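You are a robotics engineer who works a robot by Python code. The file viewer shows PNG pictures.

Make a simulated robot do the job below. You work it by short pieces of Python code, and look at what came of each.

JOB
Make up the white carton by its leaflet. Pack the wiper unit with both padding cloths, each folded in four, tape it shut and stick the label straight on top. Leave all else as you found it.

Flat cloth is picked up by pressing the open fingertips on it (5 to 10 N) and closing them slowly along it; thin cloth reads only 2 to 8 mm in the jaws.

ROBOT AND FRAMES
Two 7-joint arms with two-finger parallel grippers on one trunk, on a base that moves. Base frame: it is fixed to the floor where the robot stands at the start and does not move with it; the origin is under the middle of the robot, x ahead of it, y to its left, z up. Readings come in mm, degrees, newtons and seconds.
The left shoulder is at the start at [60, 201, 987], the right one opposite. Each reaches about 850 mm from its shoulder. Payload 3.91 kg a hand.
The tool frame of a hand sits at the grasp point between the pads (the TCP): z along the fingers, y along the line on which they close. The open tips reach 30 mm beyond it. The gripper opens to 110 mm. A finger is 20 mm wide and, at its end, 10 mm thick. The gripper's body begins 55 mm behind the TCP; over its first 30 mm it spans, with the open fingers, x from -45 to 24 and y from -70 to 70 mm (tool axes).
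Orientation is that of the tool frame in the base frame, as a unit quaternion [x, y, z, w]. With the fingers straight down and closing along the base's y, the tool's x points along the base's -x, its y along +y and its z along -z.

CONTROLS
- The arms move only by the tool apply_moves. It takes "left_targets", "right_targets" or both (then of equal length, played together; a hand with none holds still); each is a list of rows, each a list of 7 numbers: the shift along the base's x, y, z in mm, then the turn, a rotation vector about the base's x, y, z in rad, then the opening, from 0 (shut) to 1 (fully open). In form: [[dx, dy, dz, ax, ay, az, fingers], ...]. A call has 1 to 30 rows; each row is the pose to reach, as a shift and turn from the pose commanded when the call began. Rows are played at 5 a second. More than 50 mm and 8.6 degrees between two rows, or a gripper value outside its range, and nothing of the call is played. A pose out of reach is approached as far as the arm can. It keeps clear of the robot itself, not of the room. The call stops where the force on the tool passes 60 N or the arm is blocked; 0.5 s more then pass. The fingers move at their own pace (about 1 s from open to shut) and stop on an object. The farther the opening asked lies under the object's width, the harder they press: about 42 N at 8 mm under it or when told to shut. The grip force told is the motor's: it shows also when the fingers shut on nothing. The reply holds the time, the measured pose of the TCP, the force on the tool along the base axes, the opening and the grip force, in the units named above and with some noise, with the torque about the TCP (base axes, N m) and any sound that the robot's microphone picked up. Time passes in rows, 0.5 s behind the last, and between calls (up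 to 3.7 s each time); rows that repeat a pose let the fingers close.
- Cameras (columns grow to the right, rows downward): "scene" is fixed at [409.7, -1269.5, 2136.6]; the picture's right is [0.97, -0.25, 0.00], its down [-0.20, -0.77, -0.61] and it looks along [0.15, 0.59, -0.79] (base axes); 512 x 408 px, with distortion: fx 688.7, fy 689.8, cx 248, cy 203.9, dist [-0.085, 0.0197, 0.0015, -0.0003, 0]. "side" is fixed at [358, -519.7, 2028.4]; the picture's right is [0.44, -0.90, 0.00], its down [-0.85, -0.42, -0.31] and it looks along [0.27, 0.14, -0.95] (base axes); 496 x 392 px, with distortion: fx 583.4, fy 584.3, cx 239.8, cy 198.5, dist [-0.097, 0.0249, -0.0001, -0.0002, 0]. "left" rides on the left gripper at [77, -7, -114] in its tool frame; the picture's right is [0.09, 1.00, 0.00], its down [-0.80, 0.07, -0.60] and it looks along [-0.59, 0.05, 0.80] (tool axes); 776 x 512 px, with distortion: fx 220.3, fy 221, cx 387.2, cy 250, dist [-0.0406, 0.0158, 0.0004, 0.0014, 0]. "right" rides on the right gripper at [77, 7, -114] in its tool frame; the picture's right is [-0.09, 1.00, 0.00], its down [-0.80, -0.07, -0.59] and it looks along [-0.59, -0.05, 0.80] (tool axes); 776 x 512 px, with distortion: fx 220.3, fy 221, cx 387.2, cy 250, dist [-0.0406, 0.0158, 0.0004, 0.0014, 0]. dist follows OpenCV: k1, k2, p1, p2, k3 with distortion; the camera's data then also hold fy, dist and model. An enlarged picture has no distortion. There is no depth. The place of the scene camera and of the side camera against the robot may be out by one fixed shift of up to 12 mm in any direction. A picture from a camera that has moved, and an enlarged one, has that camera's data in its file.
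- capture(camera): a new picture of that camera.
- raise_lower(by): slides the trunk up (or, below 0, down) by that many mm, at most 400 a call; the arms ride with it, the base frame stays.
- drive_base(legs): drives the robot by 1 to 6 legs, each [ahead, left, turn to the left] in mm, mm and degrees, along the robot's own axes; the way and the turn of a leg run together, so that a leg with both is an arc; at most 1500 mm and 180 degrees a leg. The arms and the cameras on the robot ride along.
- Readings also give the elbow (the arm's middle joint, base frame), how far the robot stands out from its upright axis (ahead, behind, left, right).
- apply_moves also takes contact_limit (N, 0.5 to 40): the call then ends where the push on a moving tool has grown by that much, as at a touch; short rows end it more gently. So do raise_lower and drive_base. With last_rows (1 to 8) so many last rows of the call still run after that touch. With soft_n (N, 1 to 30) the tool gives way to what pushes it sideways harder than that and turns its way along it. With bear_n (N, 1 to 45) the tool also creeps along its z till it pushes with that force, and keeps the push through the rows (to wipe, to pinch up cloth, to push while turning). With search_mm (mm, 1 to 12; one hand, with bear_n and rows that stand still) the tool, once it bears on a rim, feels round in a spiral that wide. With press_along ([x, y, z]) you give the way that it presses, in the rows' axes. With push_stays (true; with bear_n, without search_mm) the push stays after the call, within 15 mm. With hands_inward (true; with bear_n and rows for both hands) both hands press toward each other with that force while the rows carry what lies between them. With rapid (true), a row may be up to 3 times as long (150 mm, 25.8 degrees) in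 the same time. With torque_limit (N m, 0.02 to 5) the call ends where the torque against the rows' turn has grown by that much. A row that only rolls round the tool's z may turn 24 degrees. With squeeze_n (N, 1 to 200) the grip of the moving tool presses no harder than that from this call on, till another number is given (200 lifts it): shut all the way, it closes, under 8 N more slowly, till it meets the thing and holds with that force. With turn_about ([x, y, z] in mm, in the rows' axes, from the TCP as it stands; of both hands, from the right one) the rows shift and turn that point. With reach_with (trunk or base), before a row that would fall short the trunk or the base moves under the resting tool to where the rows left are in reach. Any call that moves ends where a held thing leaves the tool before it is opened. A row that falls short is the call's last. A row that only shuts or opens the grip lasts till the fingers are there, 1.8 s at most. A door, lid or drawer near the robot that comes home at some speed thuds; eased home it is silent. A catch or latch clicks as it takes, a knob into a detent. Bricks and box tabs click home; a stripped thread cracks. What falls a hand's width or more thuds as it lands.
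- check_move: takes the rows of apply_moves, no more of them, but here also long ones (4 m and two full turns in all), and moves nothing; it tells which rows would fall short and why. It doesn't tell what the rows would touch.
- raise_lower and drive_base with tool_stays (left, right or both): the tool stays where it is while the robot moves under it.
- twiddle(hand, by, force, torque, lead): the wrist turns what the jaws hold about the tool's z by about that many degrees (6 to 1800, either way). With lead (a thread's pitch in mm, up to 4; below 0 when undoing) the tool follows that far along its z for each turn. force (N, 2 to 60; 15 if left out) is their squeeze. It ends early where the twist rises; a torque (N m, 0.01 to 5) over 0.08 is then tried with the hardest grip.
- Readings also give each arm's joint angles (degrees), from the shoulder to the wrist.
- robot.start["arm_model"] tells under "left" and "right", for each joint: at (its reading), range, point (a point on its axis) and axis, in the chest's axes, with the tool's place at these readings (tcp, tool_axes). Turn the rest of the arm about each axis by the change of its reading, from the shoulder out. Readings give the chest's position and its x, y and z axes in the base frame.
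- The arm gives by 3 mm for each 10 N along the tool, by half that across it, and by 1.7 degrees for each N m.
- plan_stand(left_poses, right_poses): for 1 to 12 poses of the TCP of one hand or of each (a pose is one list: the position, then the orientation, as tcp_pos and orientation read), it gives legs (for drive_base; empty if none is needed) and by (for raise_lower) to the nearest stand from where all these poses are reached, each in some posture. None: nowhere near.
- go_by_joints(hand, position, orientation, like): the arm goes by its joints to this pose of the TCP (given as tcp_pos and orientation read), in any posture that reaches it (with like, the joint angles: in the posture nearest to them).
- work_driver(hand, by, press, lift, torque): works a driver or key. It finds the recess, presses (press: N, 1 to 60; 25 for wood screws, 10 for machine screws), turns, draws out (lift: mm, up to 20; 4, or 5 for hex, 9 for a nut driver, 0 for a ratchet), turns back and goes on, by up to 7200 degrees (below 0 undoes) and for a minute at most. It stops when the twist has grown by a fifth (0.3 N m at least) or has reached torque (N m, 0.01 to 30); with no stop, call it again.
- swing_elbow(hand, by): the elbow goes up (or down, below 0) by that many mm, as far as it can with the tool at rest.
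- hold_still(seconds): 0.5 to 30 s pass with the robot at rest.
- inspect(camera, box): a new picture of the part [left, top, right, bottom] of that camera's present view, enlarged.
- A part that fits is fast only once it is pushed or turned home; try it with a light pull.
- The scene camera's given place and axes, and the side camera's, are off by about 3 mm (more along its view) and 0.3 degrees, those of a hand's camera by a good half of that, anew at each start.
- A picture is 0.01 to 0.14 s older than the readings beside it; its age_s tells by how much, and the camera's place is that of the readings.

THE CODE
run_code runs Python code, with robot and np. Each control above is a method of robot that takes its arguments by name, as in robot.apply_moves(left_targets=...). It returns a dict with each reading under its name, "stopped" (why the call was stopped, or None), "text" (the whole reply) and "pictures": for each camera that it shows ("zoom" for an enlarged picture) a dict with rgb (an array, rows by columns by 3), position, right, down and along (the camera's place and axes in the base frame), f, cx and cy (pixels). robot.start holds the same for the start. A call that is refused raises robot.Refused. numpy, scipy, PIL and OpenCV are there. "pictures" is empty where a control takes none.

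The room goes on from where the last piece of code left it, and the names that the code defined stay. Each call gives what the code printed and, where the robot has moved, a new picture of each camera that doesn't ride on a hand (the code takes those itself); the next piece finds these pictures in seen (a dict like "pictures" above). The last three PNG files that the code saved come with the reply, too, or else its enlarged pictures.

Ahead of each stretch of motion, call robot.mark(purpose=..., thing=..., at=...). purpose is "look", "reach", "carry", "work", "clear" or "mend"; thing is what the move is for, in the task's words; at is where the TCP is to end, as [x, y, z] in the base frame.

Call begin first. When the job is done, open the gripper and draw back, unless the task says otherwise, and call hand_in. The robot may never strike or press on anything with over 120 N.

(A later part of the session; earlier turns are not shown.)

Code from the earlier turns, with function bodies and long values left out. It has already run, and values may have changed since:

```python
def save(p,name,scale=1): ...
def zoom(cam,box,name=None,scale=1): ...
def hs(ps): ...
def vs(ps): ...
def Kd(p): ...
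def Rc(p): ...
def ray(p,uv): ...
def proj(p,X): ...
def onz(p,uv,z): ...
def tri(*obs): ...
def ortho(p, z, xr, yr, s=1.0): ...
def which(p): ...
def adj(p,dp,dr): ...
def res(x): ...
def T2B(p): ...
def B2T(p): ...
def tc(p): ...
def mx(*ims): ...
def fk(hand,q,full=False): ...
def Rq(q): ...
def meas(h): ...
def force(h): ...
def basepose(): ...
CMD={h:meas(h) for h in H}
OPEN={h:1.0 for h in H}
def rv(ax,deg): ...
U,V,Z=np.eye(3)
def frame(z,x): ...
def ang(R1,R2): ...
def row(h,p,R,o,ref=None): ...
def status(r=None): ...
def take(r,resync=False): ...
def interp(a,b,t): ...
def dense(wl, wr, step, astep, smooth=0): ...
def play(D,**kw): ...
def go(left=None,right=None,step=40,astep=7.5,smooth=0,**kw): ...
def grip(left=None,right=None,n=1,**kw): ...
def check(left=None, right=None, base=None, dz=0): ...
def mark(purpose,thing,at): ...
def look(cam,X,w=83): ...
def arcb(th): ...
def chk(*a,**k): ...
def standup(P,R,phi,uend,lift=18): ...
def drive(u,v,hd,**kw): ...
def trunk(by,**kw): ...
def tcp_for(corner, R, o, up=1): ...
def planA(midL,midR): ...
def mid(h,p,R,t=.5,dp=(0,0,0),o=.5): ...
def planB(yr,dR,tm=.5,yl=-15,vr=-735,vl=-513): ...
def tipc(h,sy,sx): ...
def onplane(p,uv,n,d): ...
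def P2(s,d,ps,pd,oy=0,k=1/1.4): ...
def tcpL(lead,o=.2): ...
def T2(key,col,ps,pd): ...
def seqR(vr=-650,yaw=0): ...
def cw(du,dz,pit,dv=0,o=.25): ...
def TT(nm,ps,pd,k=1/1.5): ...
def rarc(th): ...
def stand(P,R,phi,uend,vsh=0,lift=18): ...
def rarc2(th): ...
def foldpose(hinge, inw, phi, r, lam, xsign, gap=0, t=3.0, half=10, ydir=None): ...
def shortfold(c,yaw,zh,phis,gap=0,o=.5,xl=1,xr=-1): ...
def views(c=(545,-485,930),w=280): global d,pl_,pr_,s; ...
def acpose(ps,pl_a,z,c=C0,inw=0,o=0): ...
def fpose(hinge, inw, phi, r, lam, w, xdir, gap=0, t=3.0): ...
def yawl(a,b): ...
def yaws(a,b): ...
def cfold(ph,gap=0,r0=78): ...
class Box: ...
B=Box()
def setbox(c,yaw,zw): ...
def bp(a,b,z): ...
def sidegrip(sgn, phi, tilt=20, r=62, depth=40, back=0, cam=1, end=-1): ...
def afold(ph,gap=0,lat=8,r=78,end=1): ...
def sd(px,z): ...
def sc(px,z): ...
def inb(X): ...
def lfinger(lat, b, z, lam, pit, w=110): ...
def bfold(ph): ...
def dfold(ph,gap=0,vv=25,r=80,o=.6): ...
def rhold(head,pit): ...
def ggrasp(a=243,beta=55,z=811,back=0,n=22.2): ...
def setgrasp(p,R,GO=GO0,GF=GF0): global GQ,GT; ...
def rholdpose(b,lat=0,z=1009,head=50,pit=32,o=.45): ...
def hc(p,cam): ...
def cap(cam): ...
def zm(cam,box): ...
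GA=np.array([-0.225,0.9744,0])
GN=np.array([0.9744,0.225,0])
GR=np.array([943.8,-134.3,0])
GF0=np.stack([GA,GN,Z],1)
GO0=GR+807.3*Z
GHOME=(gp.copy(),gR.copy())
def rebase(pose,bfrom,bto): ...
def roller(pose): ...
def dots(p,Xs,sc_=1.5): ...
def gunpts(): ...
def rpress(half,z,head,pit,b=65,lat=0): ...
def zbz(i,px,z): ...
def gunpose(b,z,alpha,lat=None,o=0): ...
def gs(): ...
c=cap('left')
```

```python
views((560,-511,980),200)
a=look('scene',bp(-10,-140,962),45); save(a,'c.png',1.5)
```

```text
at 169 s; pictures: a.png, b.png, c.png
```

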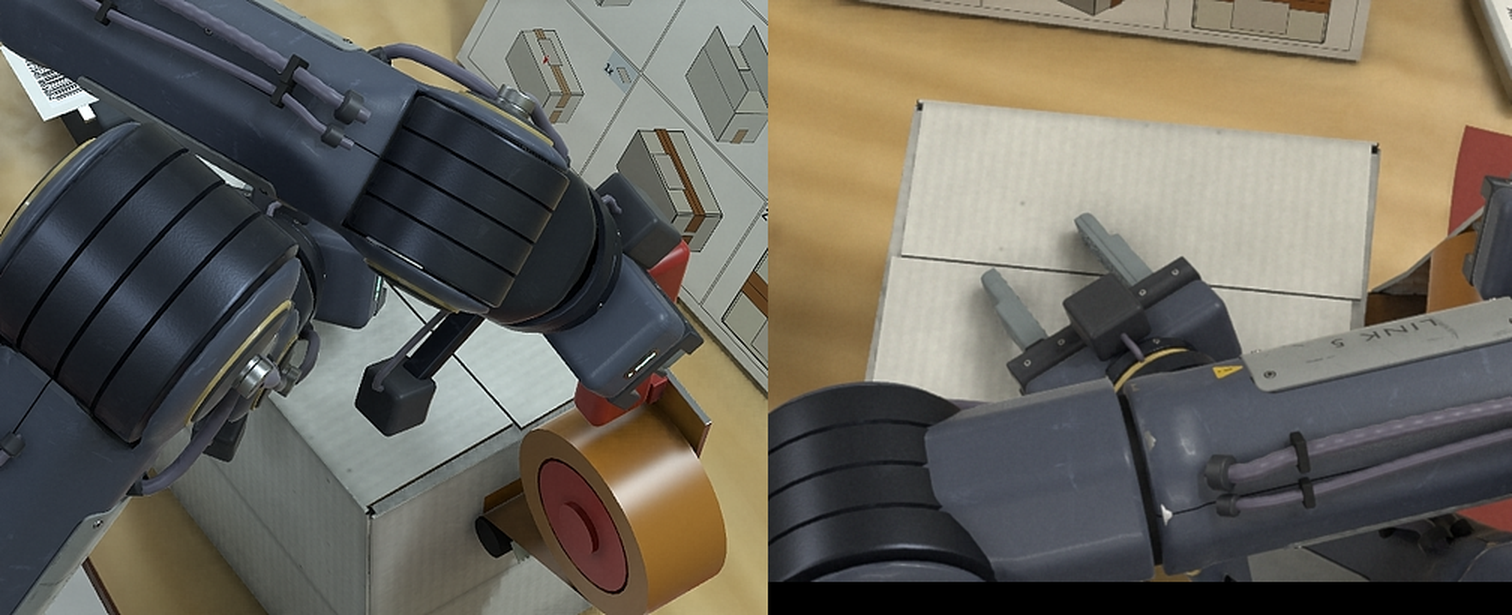

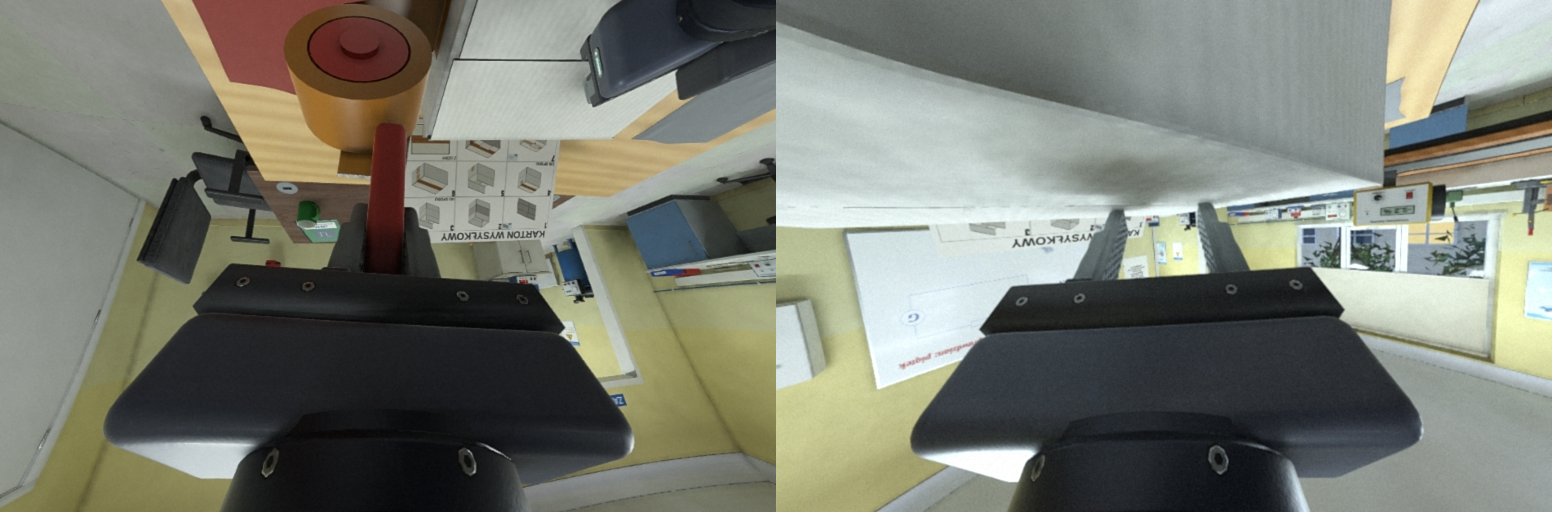

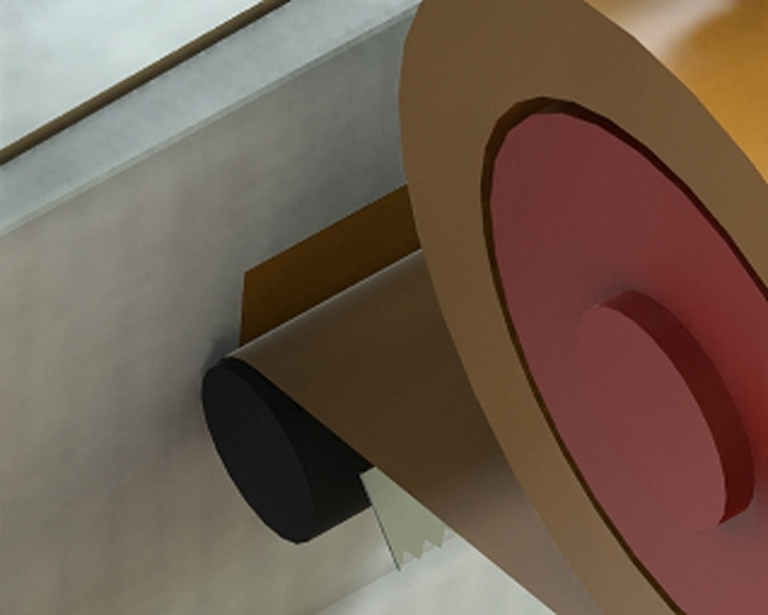

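```python
for nm,px in dict(farL=(917,100),farR=(1379,144),seamL=(902,256),seamR=(1360,299),Ledge=(868,380),Redge=(1363,330)).items():
    print(nm,inb(sd(px,1007)))
for nm,px in dict(nearR=(368,514),seamR=(521,430),seamM=(455,357)).items():
    print(nm,inb(sc(px,1007)))
```

```text
farL [  97.4  141.5 1007. ]
farR [  97.2 -131.  1007. ]
seamL [   0.2  136.7 1007. ]
seamR [   1.2 -126.2 1007. ]
Ledge [ -74.6  145.3 1007. ]
Redge [ -17.  -129.1 1007. ]
nearR [ -96.5 -125.7 1007. ]
seamR [   0.9 -127.7 1007. ]
seamM [   0.9  -68.2 1007. ]
at 169 s; pictures: none, as the robot has not moved
```

```python
def onwall(p,uv,b): return inb(onplane(p,uv,B.ev,bp(0,b,0)@B.ev))
for nm,px in dict(tapetop=(245,270),tapetop2=(408,185),tapelow=(240,345),rollerc=(256,450)).items():
    print(nm,[onwall(a,(px[0]/1.5,px[1]/1.5),b) for b in ((-128.5,-130) if nm!='rollerc' else (-141,-142))])
```

```text
tapetop [array([ -21.7, -128.5,  965.1]), array([ -22.9, -130. ,  967.9])]
tapetop2 [array([   3.1, -128.5,  962.9]), array([   1.8, -130. ,  965.7])]
tapelow [array([ -21.7, -128.5,  949. ]), array([ -22.9, -130. ,  951.8])]
rollerc [array([ -28.4, -141. ,  947. ]), array([ -29.2, -142. ,  949. ])]
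at 169 s; pictures: none, as the robot has not moved
```

```python
B.c=B.c+6.7*B.ev
mark('work','hold the carton down',meas('right')[0])
p,R=meas('right'); CMD['right']=(p,R)
r=take(robot.apply_moves(right_targets=[[0,0,0,0,0,0,OPEN['right']]]*3,bear_n=22,press_along=[0,0,-1],push_stays=True))
CMD['right']=meas('right'); gs()
mark('work','tape up the carton end wall',gunpose(-136,1000,98)[0])
go([gunpose(-136,975,98.5)],step=8)
gs()
a=look('scene',bp(0,-145,975),70)
```

```text
>> None | right joints allow a turn about the tool's z of: [80.0, -140.0]
roller [   2.7 -148.1  952. ] alpha 97.1 F(lat,b,z) [ 0.6 -4.5 -0.3] M [-1.06, -0.02, -0.04] w 21.9 | right F [ 1.5 -0.1 21.4] [ -11.9   36.9 1032.2]
>> None | left joints allow a turn about the tool's z of: [240.0, -110.0]
roller [   1.3 -148.1  972.9] alpha 96.3 F(lat,b,z) [ 0.1 -5.6 -0.4] M [-1.27, -0.0, 0.01] w 21.9 | right F [ 1.2 -0.  21.4] [ -11.8   36.8 1032.2]
at 171 s; pictures: scene, side, 670_zoom.png
```

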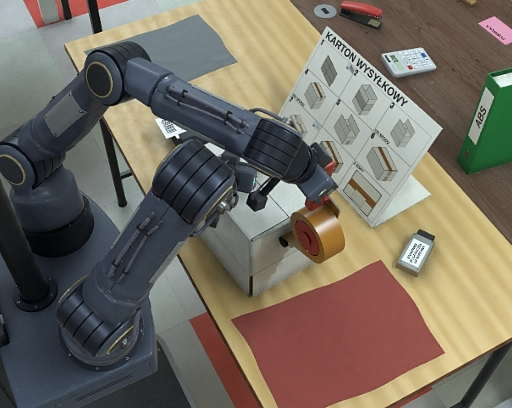

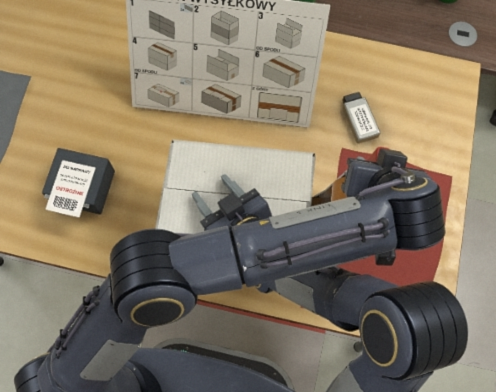

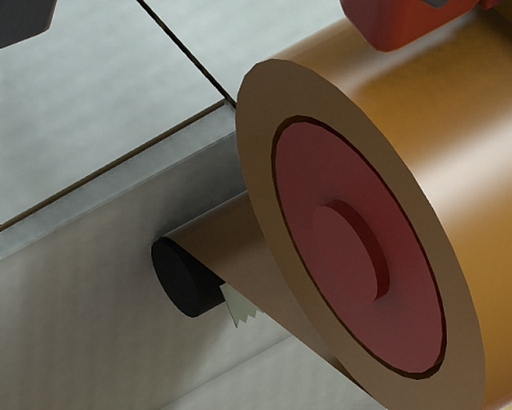

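```python
go([gunpose(-136,1002,97)],step=8)
gs()
a=look('scene',bp(0,-145,980),70)
```

```text
>> None | left joints allow a turn about the tool's z of: [240.0, -110.0] / heard: rip
roller [   0.8 -147.9 1000.2] alpha 94.9 F(lat,b,z) [-0.4 -5.1 -0.7] M [-1.2, -0.05, -0.05] w 21.9 | right F [ 1.3 -0.2 21.2] [ -11.8   36.8 1032.2]
at 172 s; pictures: scene, side, 674_zoom.png
```

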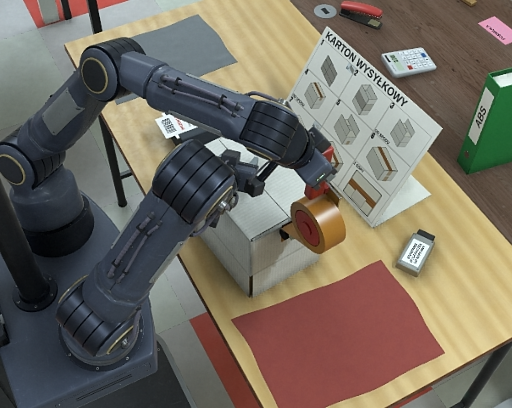

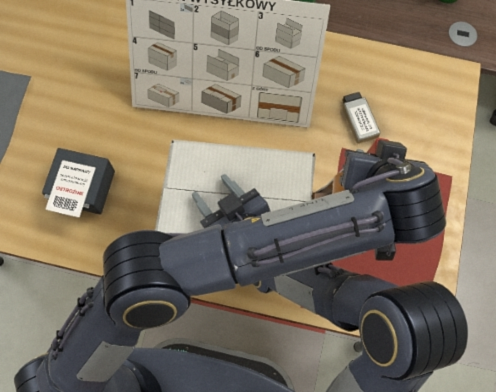

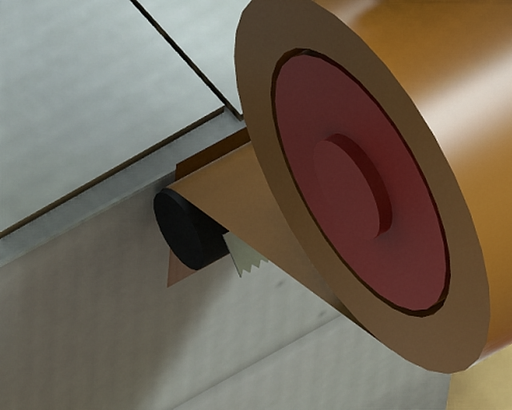

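```python
print('tab end',onwall(a,(167,288),-137))
P=[gunpose(-136,1011,96),gunpose(-134,1016,94),gunpose(-128,1018.3,92),gunpose(-118,1018,90.5),gunpose(-100,1017,89),gunpose(-76,1016.7,87)]
t=chk(P,None); print(t[:200])
if t.startswith('every'):
    mark('work','tape over the edge and along the bottom seam',P[-1][0])
    go(P[:4],step=6,smooth=1); gs()
    go(P[4:],step=12,smooth=1); gs()
a=look('scene',bp(0,-120,1000),100)
```

```text
tab end [ -23.3 -137.   948.2]
every row is in reach
>> None | left joints allow a turn about the tool's z of: [240.0, -110.0] / heard: rip
roller [   2.5 -137.1 1022.4] alpha 87.1 F(lat,b,z) [-0.1 -7.3  9.3] M [-1.67, -0.19, -0.14] w 21.9 | right F [ 1.4 -0.3 20.8] [ -12.    36.7 1032.2]
>> None | left joints allow a turn about the tool's z of: [250.0, -110.0] / heard: rip
roller [   3.   -79.1 1024.3] alpha 86.2 F(lat,b,z) [ 0.3 -1.8 17.6] M [-0.12, 0.15, 0.01] w 21.9 | right F [ 1.2 -0.1 20.6] [ -12.8   38.  1032.2]
at 176 s; pictures: scene, side, 680_zoom.png
```

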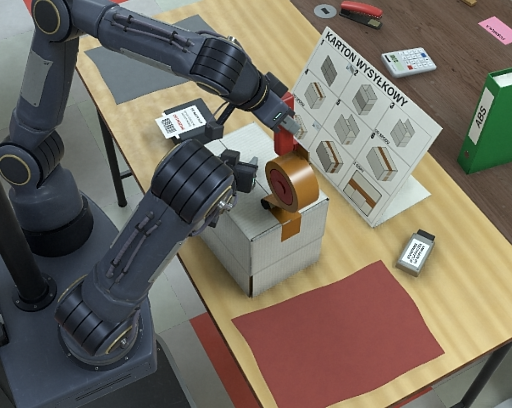

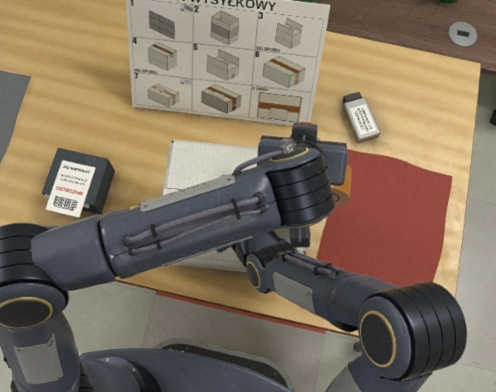

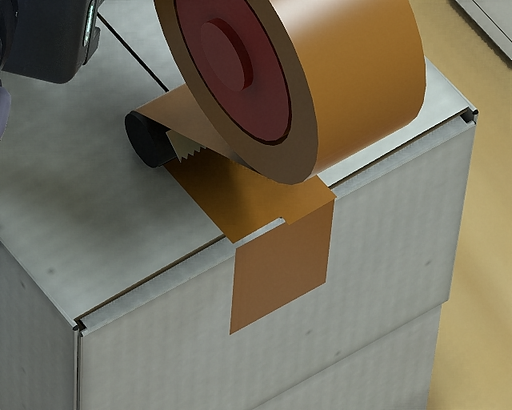

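```python
for nm,px in dict(nearR=(77,331),farR=(477,120),tapeN=(233,247),tapeF=(335,199)).items():
    print(nm,inb(onz(a,px,1005)))
print('tab',onwall(a,(230,334),-136),onwall(a,(326,282),-137.5))
GT=GT+np.array([3.7,0,0]); gs()
def gunf(b,z,al,Fb,Fz,lat=None):
    A=np.radians(al); ea=np.array([np.cos(A),np.sin(A)]); en=np.array([-np.sin(A),np.cos(A)])
    r=-(GT[0]*ea+GT[1]*en)/1000; rc=r+(130*ea+57*en)/1000
    M=r[0]*Fz-r[1]*Fb+rc[0]*(-4.3); th=0.0297*M
    db=0.48*Fb-th*r[1]*1000; dz=0.43*Fz+th*r[0]*1000
    return gunpose(b-db,z-dz,al-np.degrees(th),lat)
print(GT, inb(roller(CMD['left'])), inb(roller(gunf(-79,1020.6,86.2,-1.8,17.6))))
p0,R0=meas('right'); o0=OPEN['right']
def rs(l,b,z): return (p0+l*B.eu+b*B.ev+z*Z,R0,o0)
ZR=1020.6
WL=[gunf(-78,ZR,86,-1.5,15),gunf(-72,ZR,86,-1.5,14),gunf(0,ZR,80,-1.5,13),gunf(60,ZR,70,-1.5,12),gunf(98,ZR,59,-1.3,11),gunf(110,ZR,55,-1.2,10)]
WR=[rs(-15,0,12),rs(-75,0,22),rs(-85,-35,22),rs(-75,-85,22),rs(-22,-100,15),rs(0,-100,2)]
print(chk(WL,WR)[:400])
```

```text
nearR [ -95.7 -131.9 1005. ]
farR [  96.7 -139.3 1005. ]
tapeN [ -22.2 -134.  1005. ]
tapeF [  25.1 -138.2 1005. ]
tab [ -22.3 -136.   946.7] [  25.7 -137.5  946.4]
roller [   3.   -79.4 1020.6] alpha 86.2 F(lat,b,z) [ 0.3 -1.8 17.6] M [-0.12, 0.15, 0.01] w 21.9 | right F [ 1.2 -0.1 20.6] [ -12.8   38.  1032.2]
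[245.2  30.2   3.7] [   3.   -76.2 1013. ] [   3.   -77.8 1013.1]
every row is in reach
at 176 s; pictures: scene, side
```

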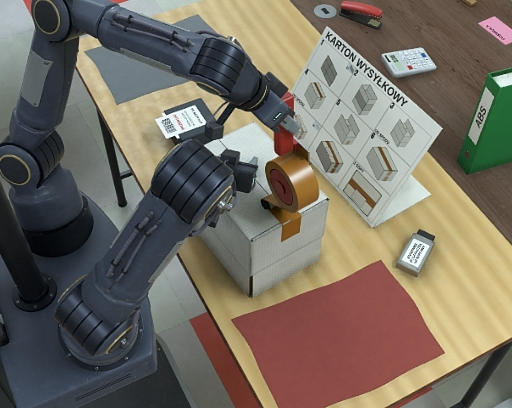

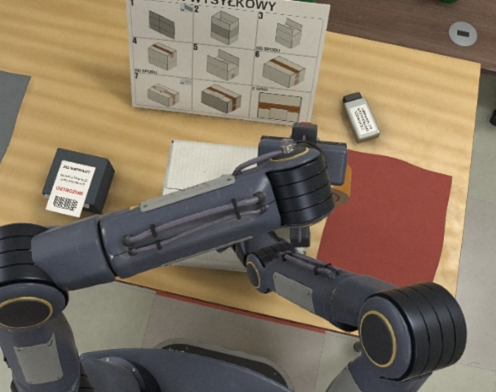

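```python
CMD['right']=(p0,R0)
mark('work','tape along the bottom seam',WL[-1][0])
go(WL[:3],WR[:3],step=20,astep=4,smooth=2); gs(); status()
views((560,-504,1000),200)
```

```text
>> None | left joints allow a turn about the tool's z of: [240.0, -110.0] / right joints allow a turn about the tool's z of: [310.0, -240.0] / heard: rip
roller [   3.7    0.3 1020.9] alpha 79.9 F(lat,b,z) [ 0.1 -1.3 13.2] M [-0.32, 0.08, 0.0] w 21.9 | right F [ 1.4 -0.3 -0.1] [ -98.4    4.  1043.4]
left: p[ 555.2 -491.  1267.6] z[0.59, -0.09, -0.8] x[-0.8, -0.19, -0.57] w 21.9 g 42.1 F[ 0.2 -1.3  9.3] M[-0.32, 0.08, 0.0] q[-29, 14, 17, 90, -43, 63, 63] err [-0.6 -0.1  5.8] 0.8
right: p[ 459.8 -512.5 1043.4] z[0.59, 0.61, -0.53] x[-0.37, -0.38, -0.85] w 51.3 g 0.1 F[ 1.4 -0.1 -0.1] M[0.01, 0.08, 0.15] q[-22, 21, 4, 143, -9, -29, -19] err [ -0.7   0.9 -10.8] 1.9
base [  89.2 -517.6   -0.2] chest z 1106.6 t 178.5
at 179 s; pictures: scene, side, a.png, b.png
```

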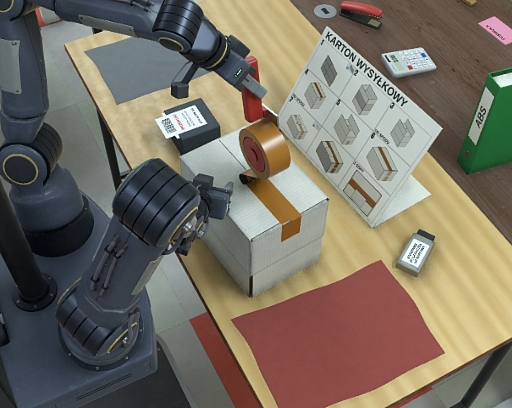

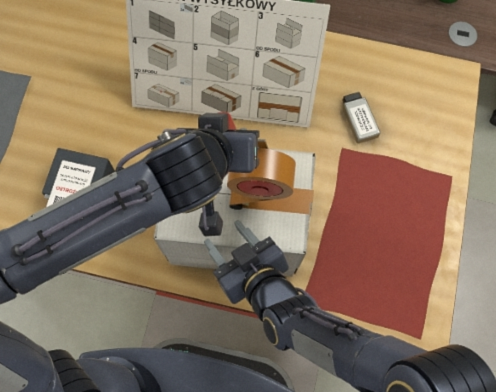

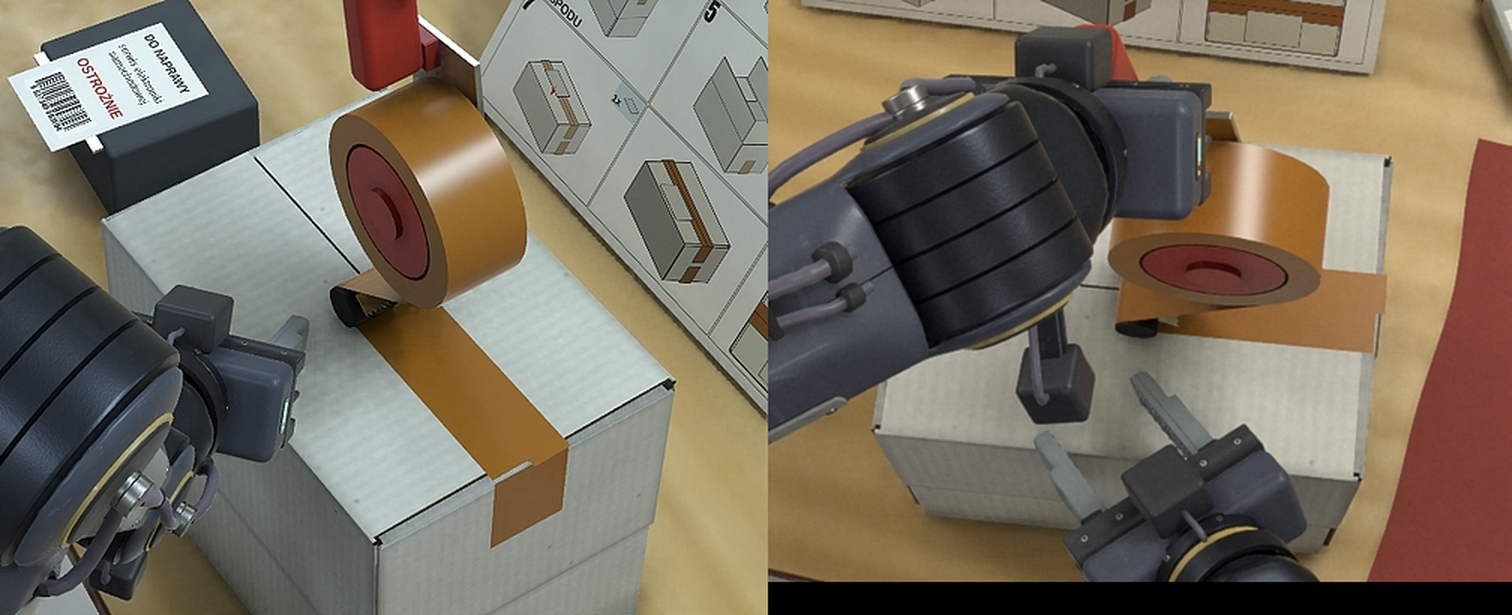

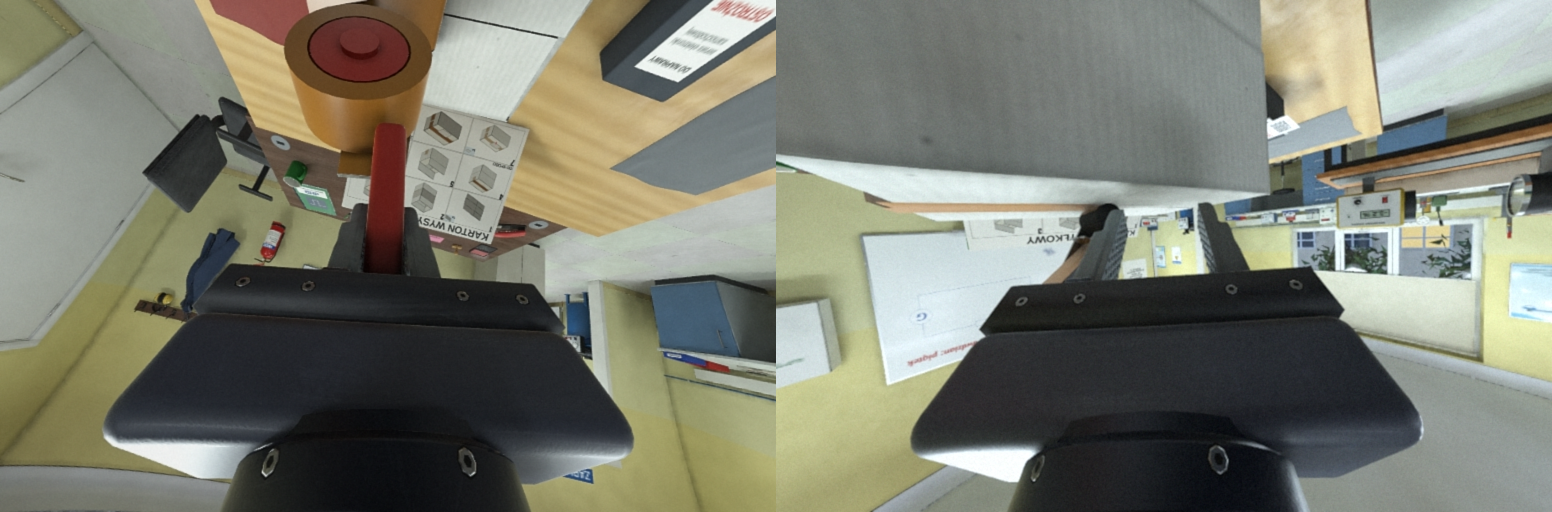

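```python
for nm,px in dict(nearL=(103,220),seamL=(256,157),nearR=(376,543),farR=(674,386)).items(): print(nm,inb(sc(px,1007)))
for nm,px in dict(nearL=(874,430),nearR=(1361,478),farR=(1391,158),seam=(1090,286)).items(): print(nm,inb(sd(px,1007)))
CMD['right']=meas('right'); R1=CMD['right'][1]
WR2=[(w[0],R1,o0) for w in (rs(-75,-85,14),rs(-22,-100,12),rs(0,-100,2.5))]
print(chk(WL[3:],WR2)[:200])
go(WL[3:],WR2,step=20,astep=4,smooth=2); gs()
mark('work','hold the carton down',meas('right')[0])
r=take(robot.apply_moves(right_targets=[[0,0,-4,0,0,0,o0]]+[[0,0,-8,0,0,0,o0]]*3,bear_n=22,press_along=[0,0,-1],push_stays=True))
RC=CMD['right']; CMD['right']=meas('right'); gs()
views((560,-504,1000),200)
```

```text
nearL [ -96.2  139.  1007. ]
seamL [   2.   130.1 1007. ]
nearR [ -95.8 -131.7 1007. ]
farR [  95.6 -139.1 1007. ]
nearL [ -96.   139.4 1007. ]
nearR [ -95.5 -132.7 1007. ]
farR [  96.7 -137.2 1007. ]
seam [   0.4   29.  1007. ]
every row is in reach
>> None | left joints allow a turn about the tool's z of: [230.0, -180.0] / right joints allow a turn about the tool's z of: [340.0, -260.0] / heard: rip, rip
roller [   3.9  110.4 1021.3] alpha 54.8 F(lat,b,z) [ 0.4 -1.  10.3] M [-1.07, -0.04, -0.04] w 21.9 | right F [1.2 0.1 0.2] [ -12.2  -62.  1035.3]
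>> None | right joints allow a turn about the tool's z of: [340.0, -260.0]
roller [   3.9  111.5 1021.3] alpha 54.8 F(lat,b,z) [ 1.1 -0.5 10.4] M [-1.02, -0.06, 0.0] w 21.9 | right F [ 1.4  0.  23.9] [ -11.8  -60.8 1032.1]
at 183 s; pictures: scene, side, a.png, b.png
```

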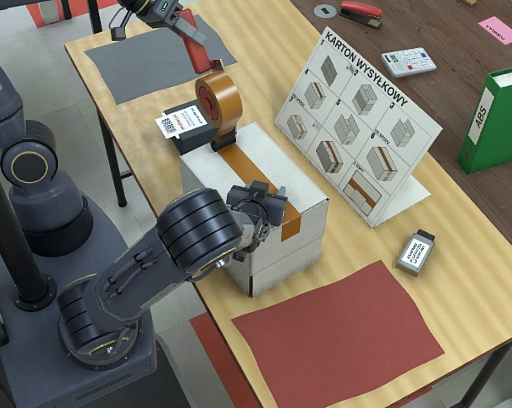

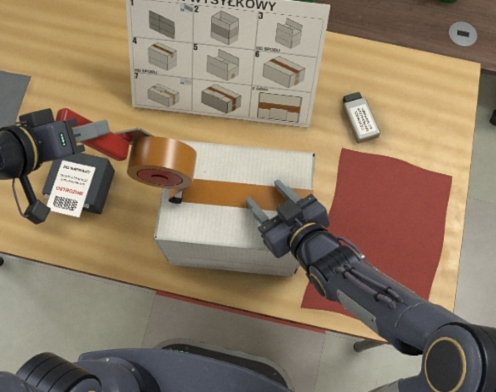

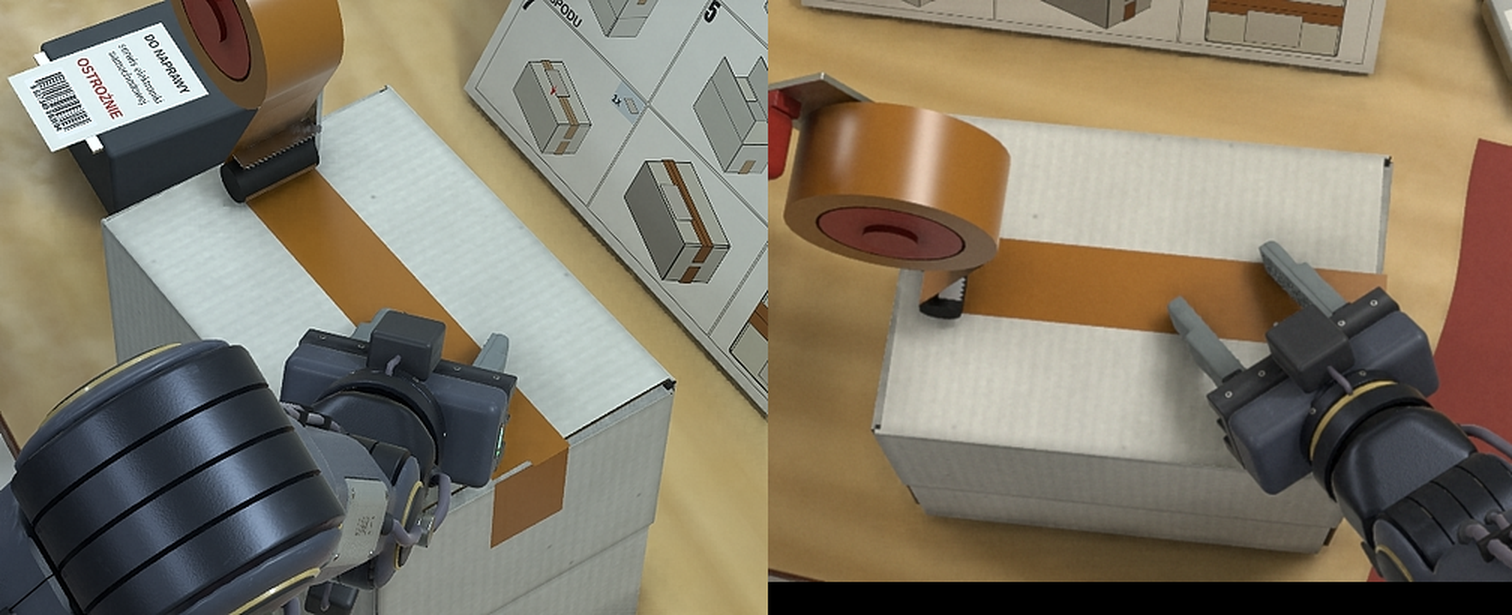

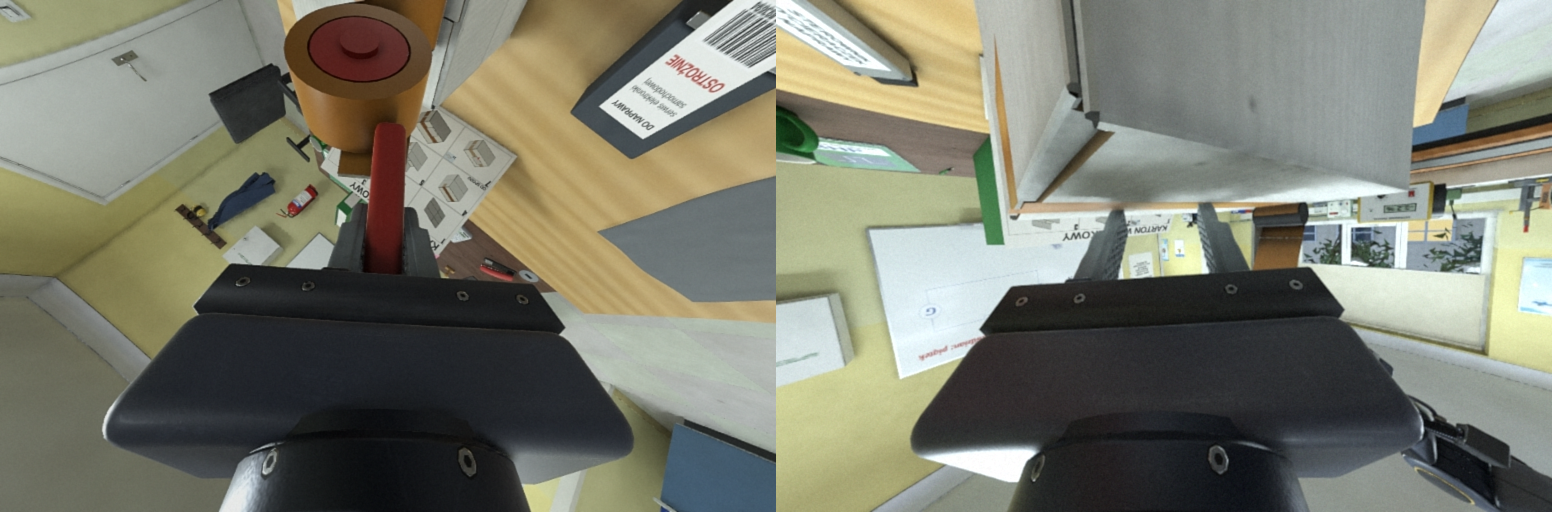

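```python
print(inb(sc((387,88),1007)))
P=[gunf(128,1021,50,-0.5,9),gunf(137,1019.7,46,1.5,8),gunf(144.5,1014.5,43,4.5,5),gunf(148.6,1006,41,6,1.5),gunf(149.2,995,40,6.2,0.8)]
P2=[gunf(149.2,939,40,6.2,0.8)]
t=chk(P+P2,None); print(t[:200])
if t.startswith('every'):
    mark('work','tape down the other end wall',P2[-1][0])
    go(P,step=8,astep=3,smooth=1); gs()
    f=force('left')@B.ev
    if 4.3<f<9:
        go(P2,step=12); gs()
a=look('scene',bp(0,150,980),110); b=look('side',bp(0,150,980),110); save(hs([a,b]),'a.png',1.5)
```

```text
[  96.4  132.4 1007. ]
every row is in reach
>> None | left joints allow a turn about the tool's z of: [130.0, -210.0] / heard: rip
roller [   2.9  130.  1020.1] alpha 33.8 F(lat,b,z) [ 1.8  1.8 15.3] M [-2.08, -0.13, -0.12] w 22.1 | right F [ 1.5 -0.1 21.6] [ -12.2  -60.  1032.2]
at 186 s; pictures: scene, side, a.png
```

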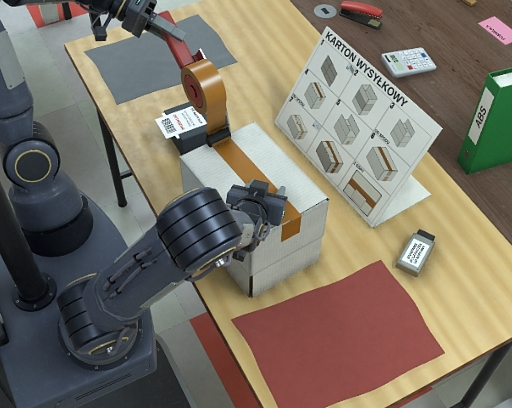

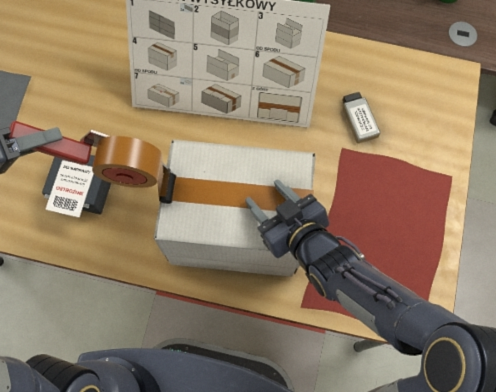

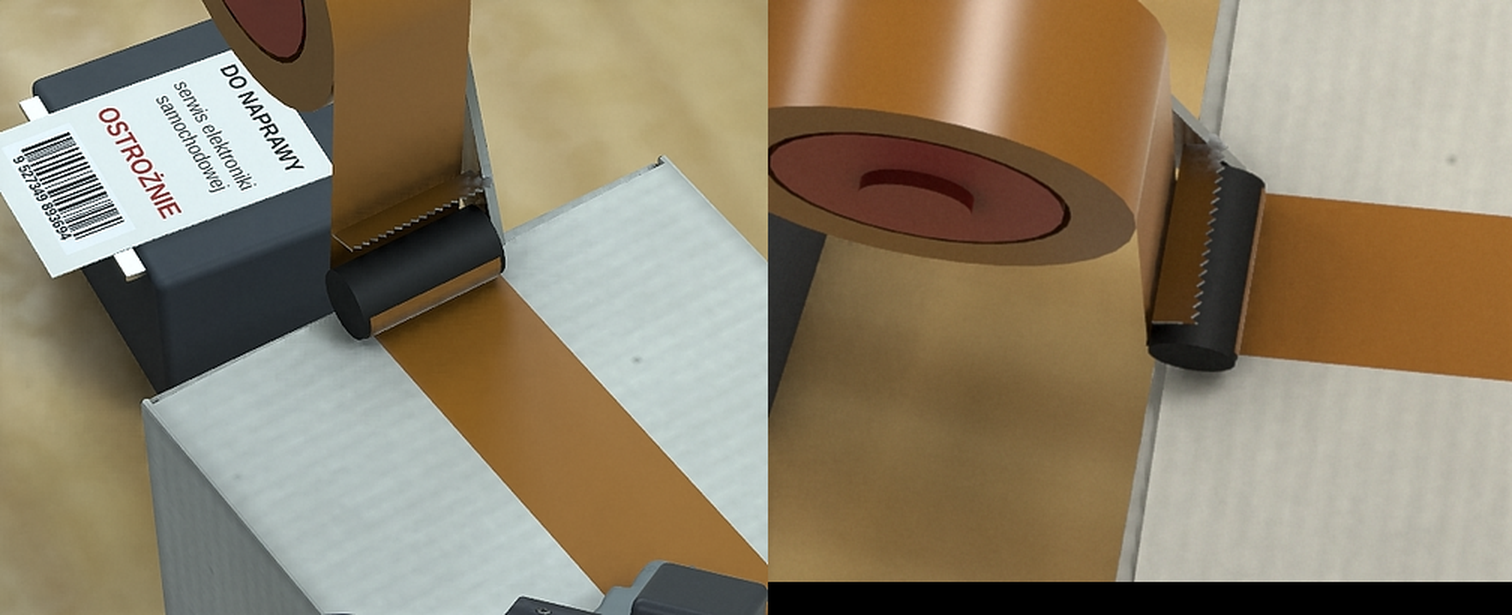

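```python
P=[gunf(135,1020.3,41,-0.7,8),gunf(143,1017,41,1,4),gunf(148,1011,41,1.5,1.5),gunf(149.5,1004,40,3,0.7),gunf(149.2,997,40,6,0.8)]
print([inb(roller(x)) for x in P])
mark('work','tape down the other end wall',P2[-1][0])
go(P,step=8,astep=3); gs()
f=force('left')@B.ev
if 4.3<f<9 and inb(roller(meas('left')))[2]<1003:
    go(P2,step=12); gs()
a=look('scene',bp(0,150,980),110); b=look('side',bp(0,150,980),110); save(hs([a,b]),'a.png',1.5)
```

```text
[array([   3. ,  140.8, 1012. ]), array([   3. ,  142.7, 1015.2]), array([   3. ,  144.7, 1012.7]), array([   3. ,  143.4, 1008.1]), array([   3. ,  138.8, 1003.7])]
>> None | left joints allow a turn about the tool's z of: [130.0, -210.0] / heard: rip
roller [  3.2 152.9 994.3] alpha 40.4 F(lat,b,z) [0.9 5.7 0.9] M [1.37, 0.28, -0.08] w 21.9 | right F [ 1.3  0.1 21.1] [ -11.5  -59.4 1032.2]
>> None | left joints allow a turn about the tool's z of: [110.0, -230.0]
roller [  3.3 152.7 936.3] alpha 40.2 F(lat,b,z) [1.3 5.  0.5] M [1.27, 0.22, -0.06] w 21.9 | right F [ 1.3  0.1 21.3] [ -11.3  -59.6 1032.2]
at 190 s; pictures: scene, side, a.png
```

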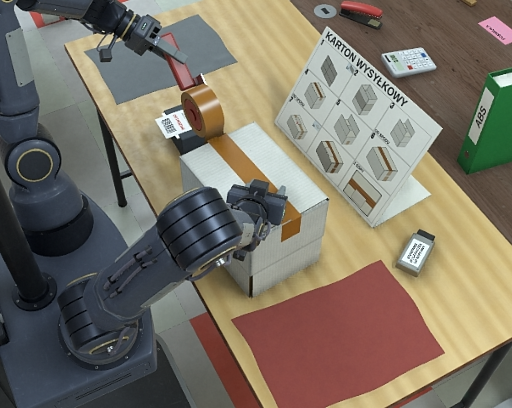

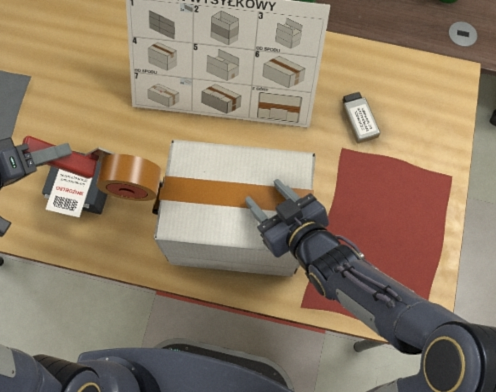

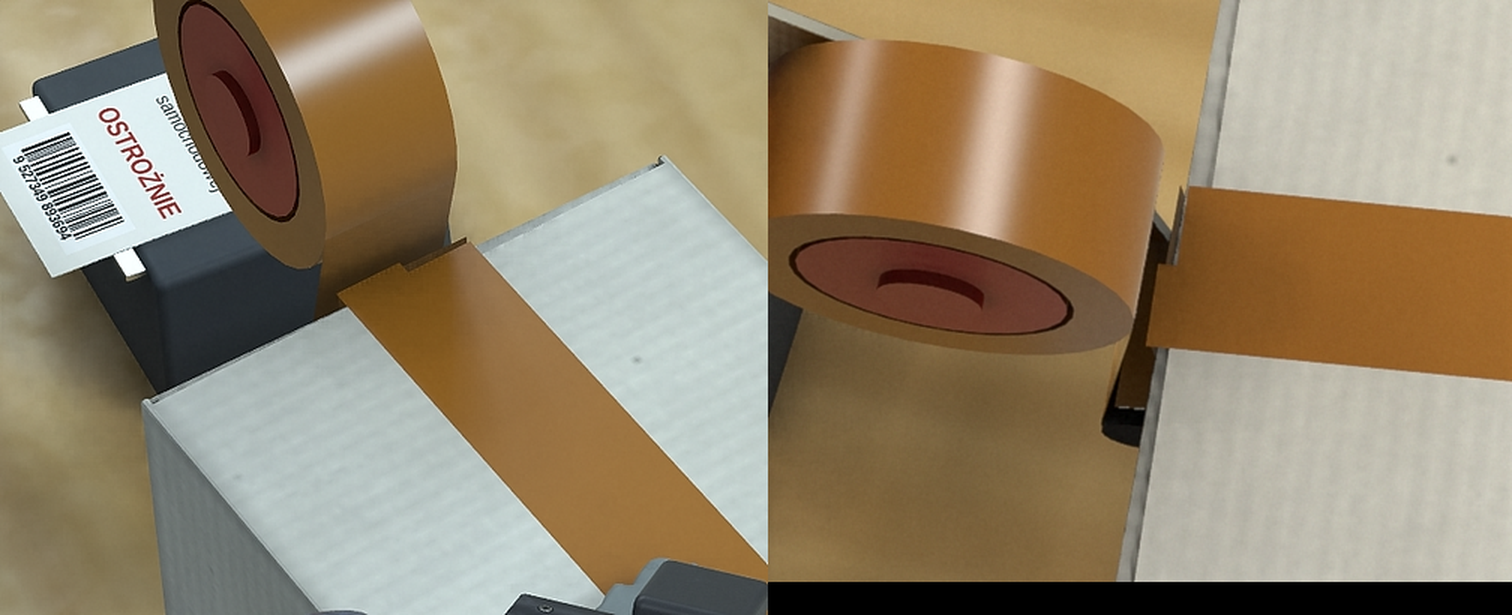

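```python
c=cap('left'); save(c,'b.png'); print(proj(c,bp(0,137,1005)),proj(c,bp(0,137,950)),proj(c,bp(-24,137,950)))
a=zm('left',[330,0,530,132]); save(a,'a.png',1.5)
```

```text
[[364.2  29.3]] [[408.7  13.2]] [[412.9 -23.4]]
at 190 s; pictures: b.png, a.png
```

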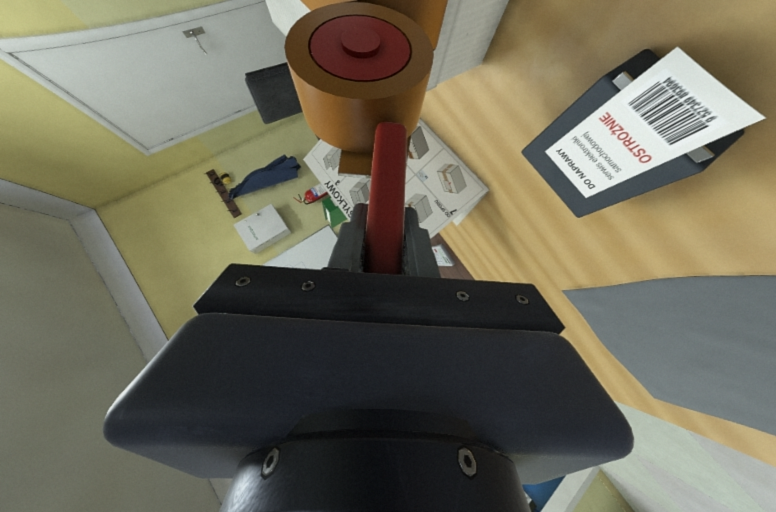

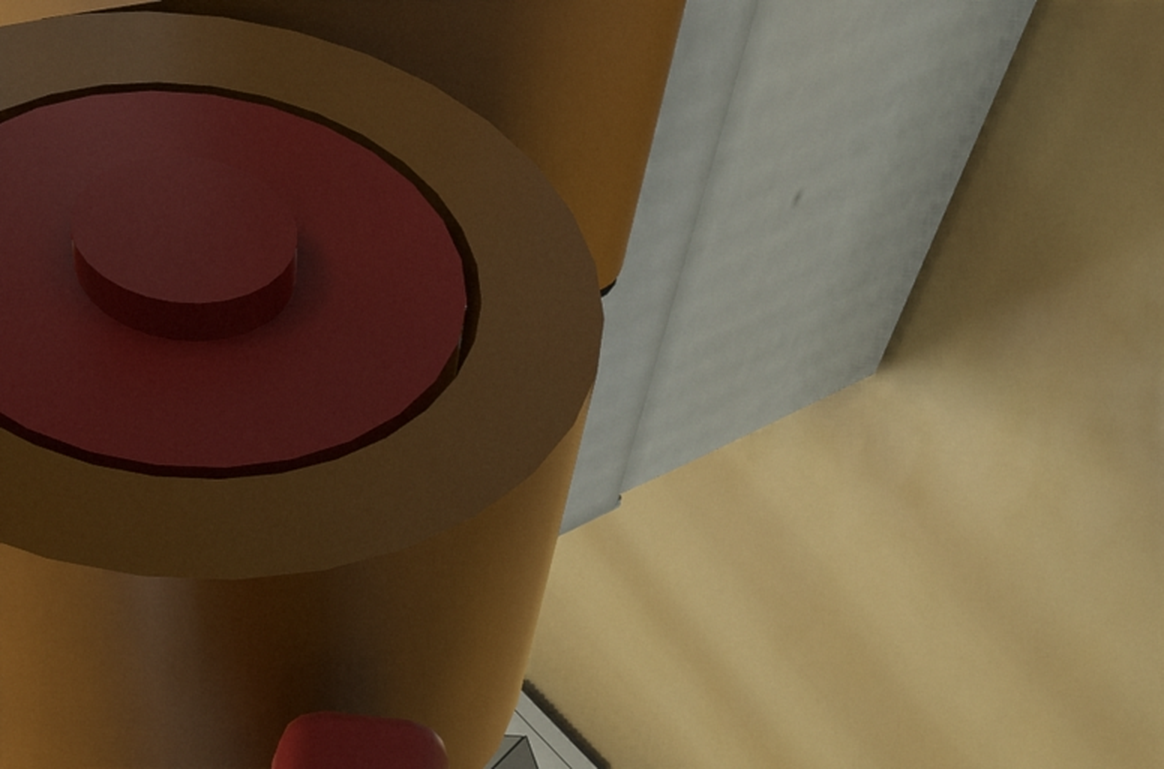

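```python
P=[gunf(152.3,936.0,45,6.2,0.5),gunf(151.9,935.8,51,6.2,0.5)]
mark('work','cut the tape',P[-1][0])
print(chk(P,None)[:100])
go(P,step=15,astep=3,smooth=1); gs()
a=look('scene',bp(0,150,980),110); b=look('side',bp(0,150,980),110); save(hs([a,b]),'a.png',1.5)
```

```text
every row is in reach
>> None | left joints allow a turn about the tool's z of: [130.0, -210.0] / heard: snap
roller [  2.5 153.4 934.6] alpha 50.7 F(lat,b,z) [-0.1  6.1  0.8] M [1.3, 0.37, -0.11] w 21.9 | right F [ 1.4 -0.1 21.6] [ -11.7  -59.6 1032.2]
at 191 s; pictures: scene, side, a.png
```

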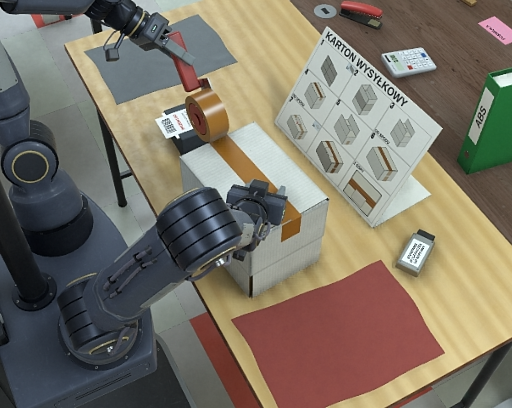

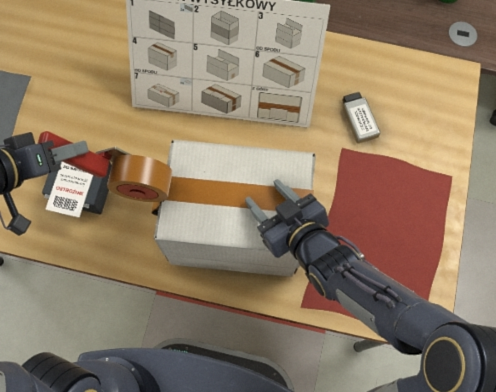

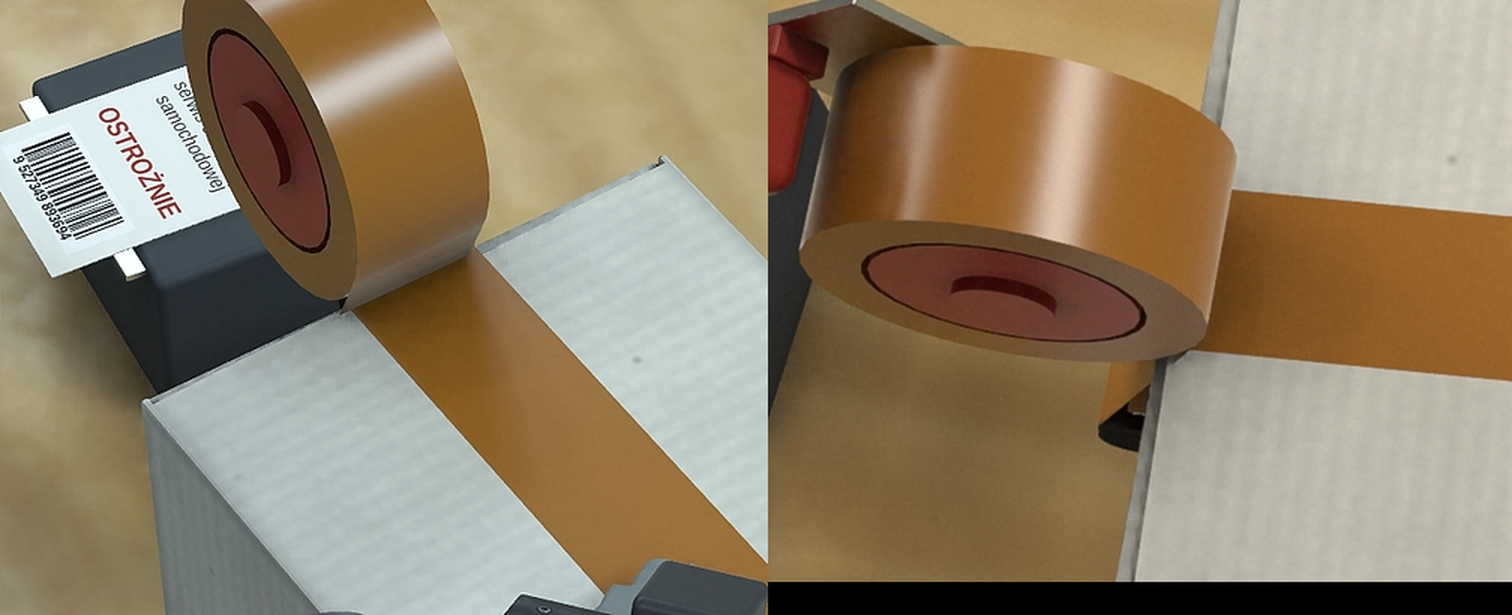

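```python
print(GO0, GF0)
def gunlie(ro,ang_,z=0,o=0,back=0):
    ga=np.array([np.cos(np.radians(ang_)),np.sin(np.radians(ang_)),0]); gn=np.cross(Z,ga)*np.sign(np.linalg.det(np.stack([GA,GN,Z],1)))
    F=np.stack([ga,gn,Z],1); R=F@GQ
    return np.array([ro[0],ro[1],GO0[2]+z])+F@GT-back*R[:,2],R,o
print(GA,GN,np.linalg.det(GF0), gunlie(GR,np.degrees(np.arctan2(GA[1],GA[0]))), GHOME)
top=cap('side'); sc_=cap('scene')
save(hs([ortho(top,778.5,(380,1050),(-420,400),0.9),ortho(sc_,778.5,(380,1050),(-420,400),0.9)]),'a.png')
```

```text
[ 943.8 -134.3  807.3] [[-0.2  1.   0. ]
 [ 1.   0.2  0. ]
 [ 0.   0.   1. ]]
[-0.2  1.   0. ] [1.  0.2 0. ] -1.0000803600000001 (array([918. , 111.5, 811. ]), array([[ 0.1, -1. ,  0.2],
       [-0.6, -0.2, -0.8],
       [ 0.8,  0. , -0.6]]), 0) (array([921.9, 108. , 811. ]), array([[ 0.1, -1. ,  0.2],
       [-0.6, -0.2, -0.8],
       [ 0.8, -0. , -0.6]]))
at 191 s; pictures: a.png
```

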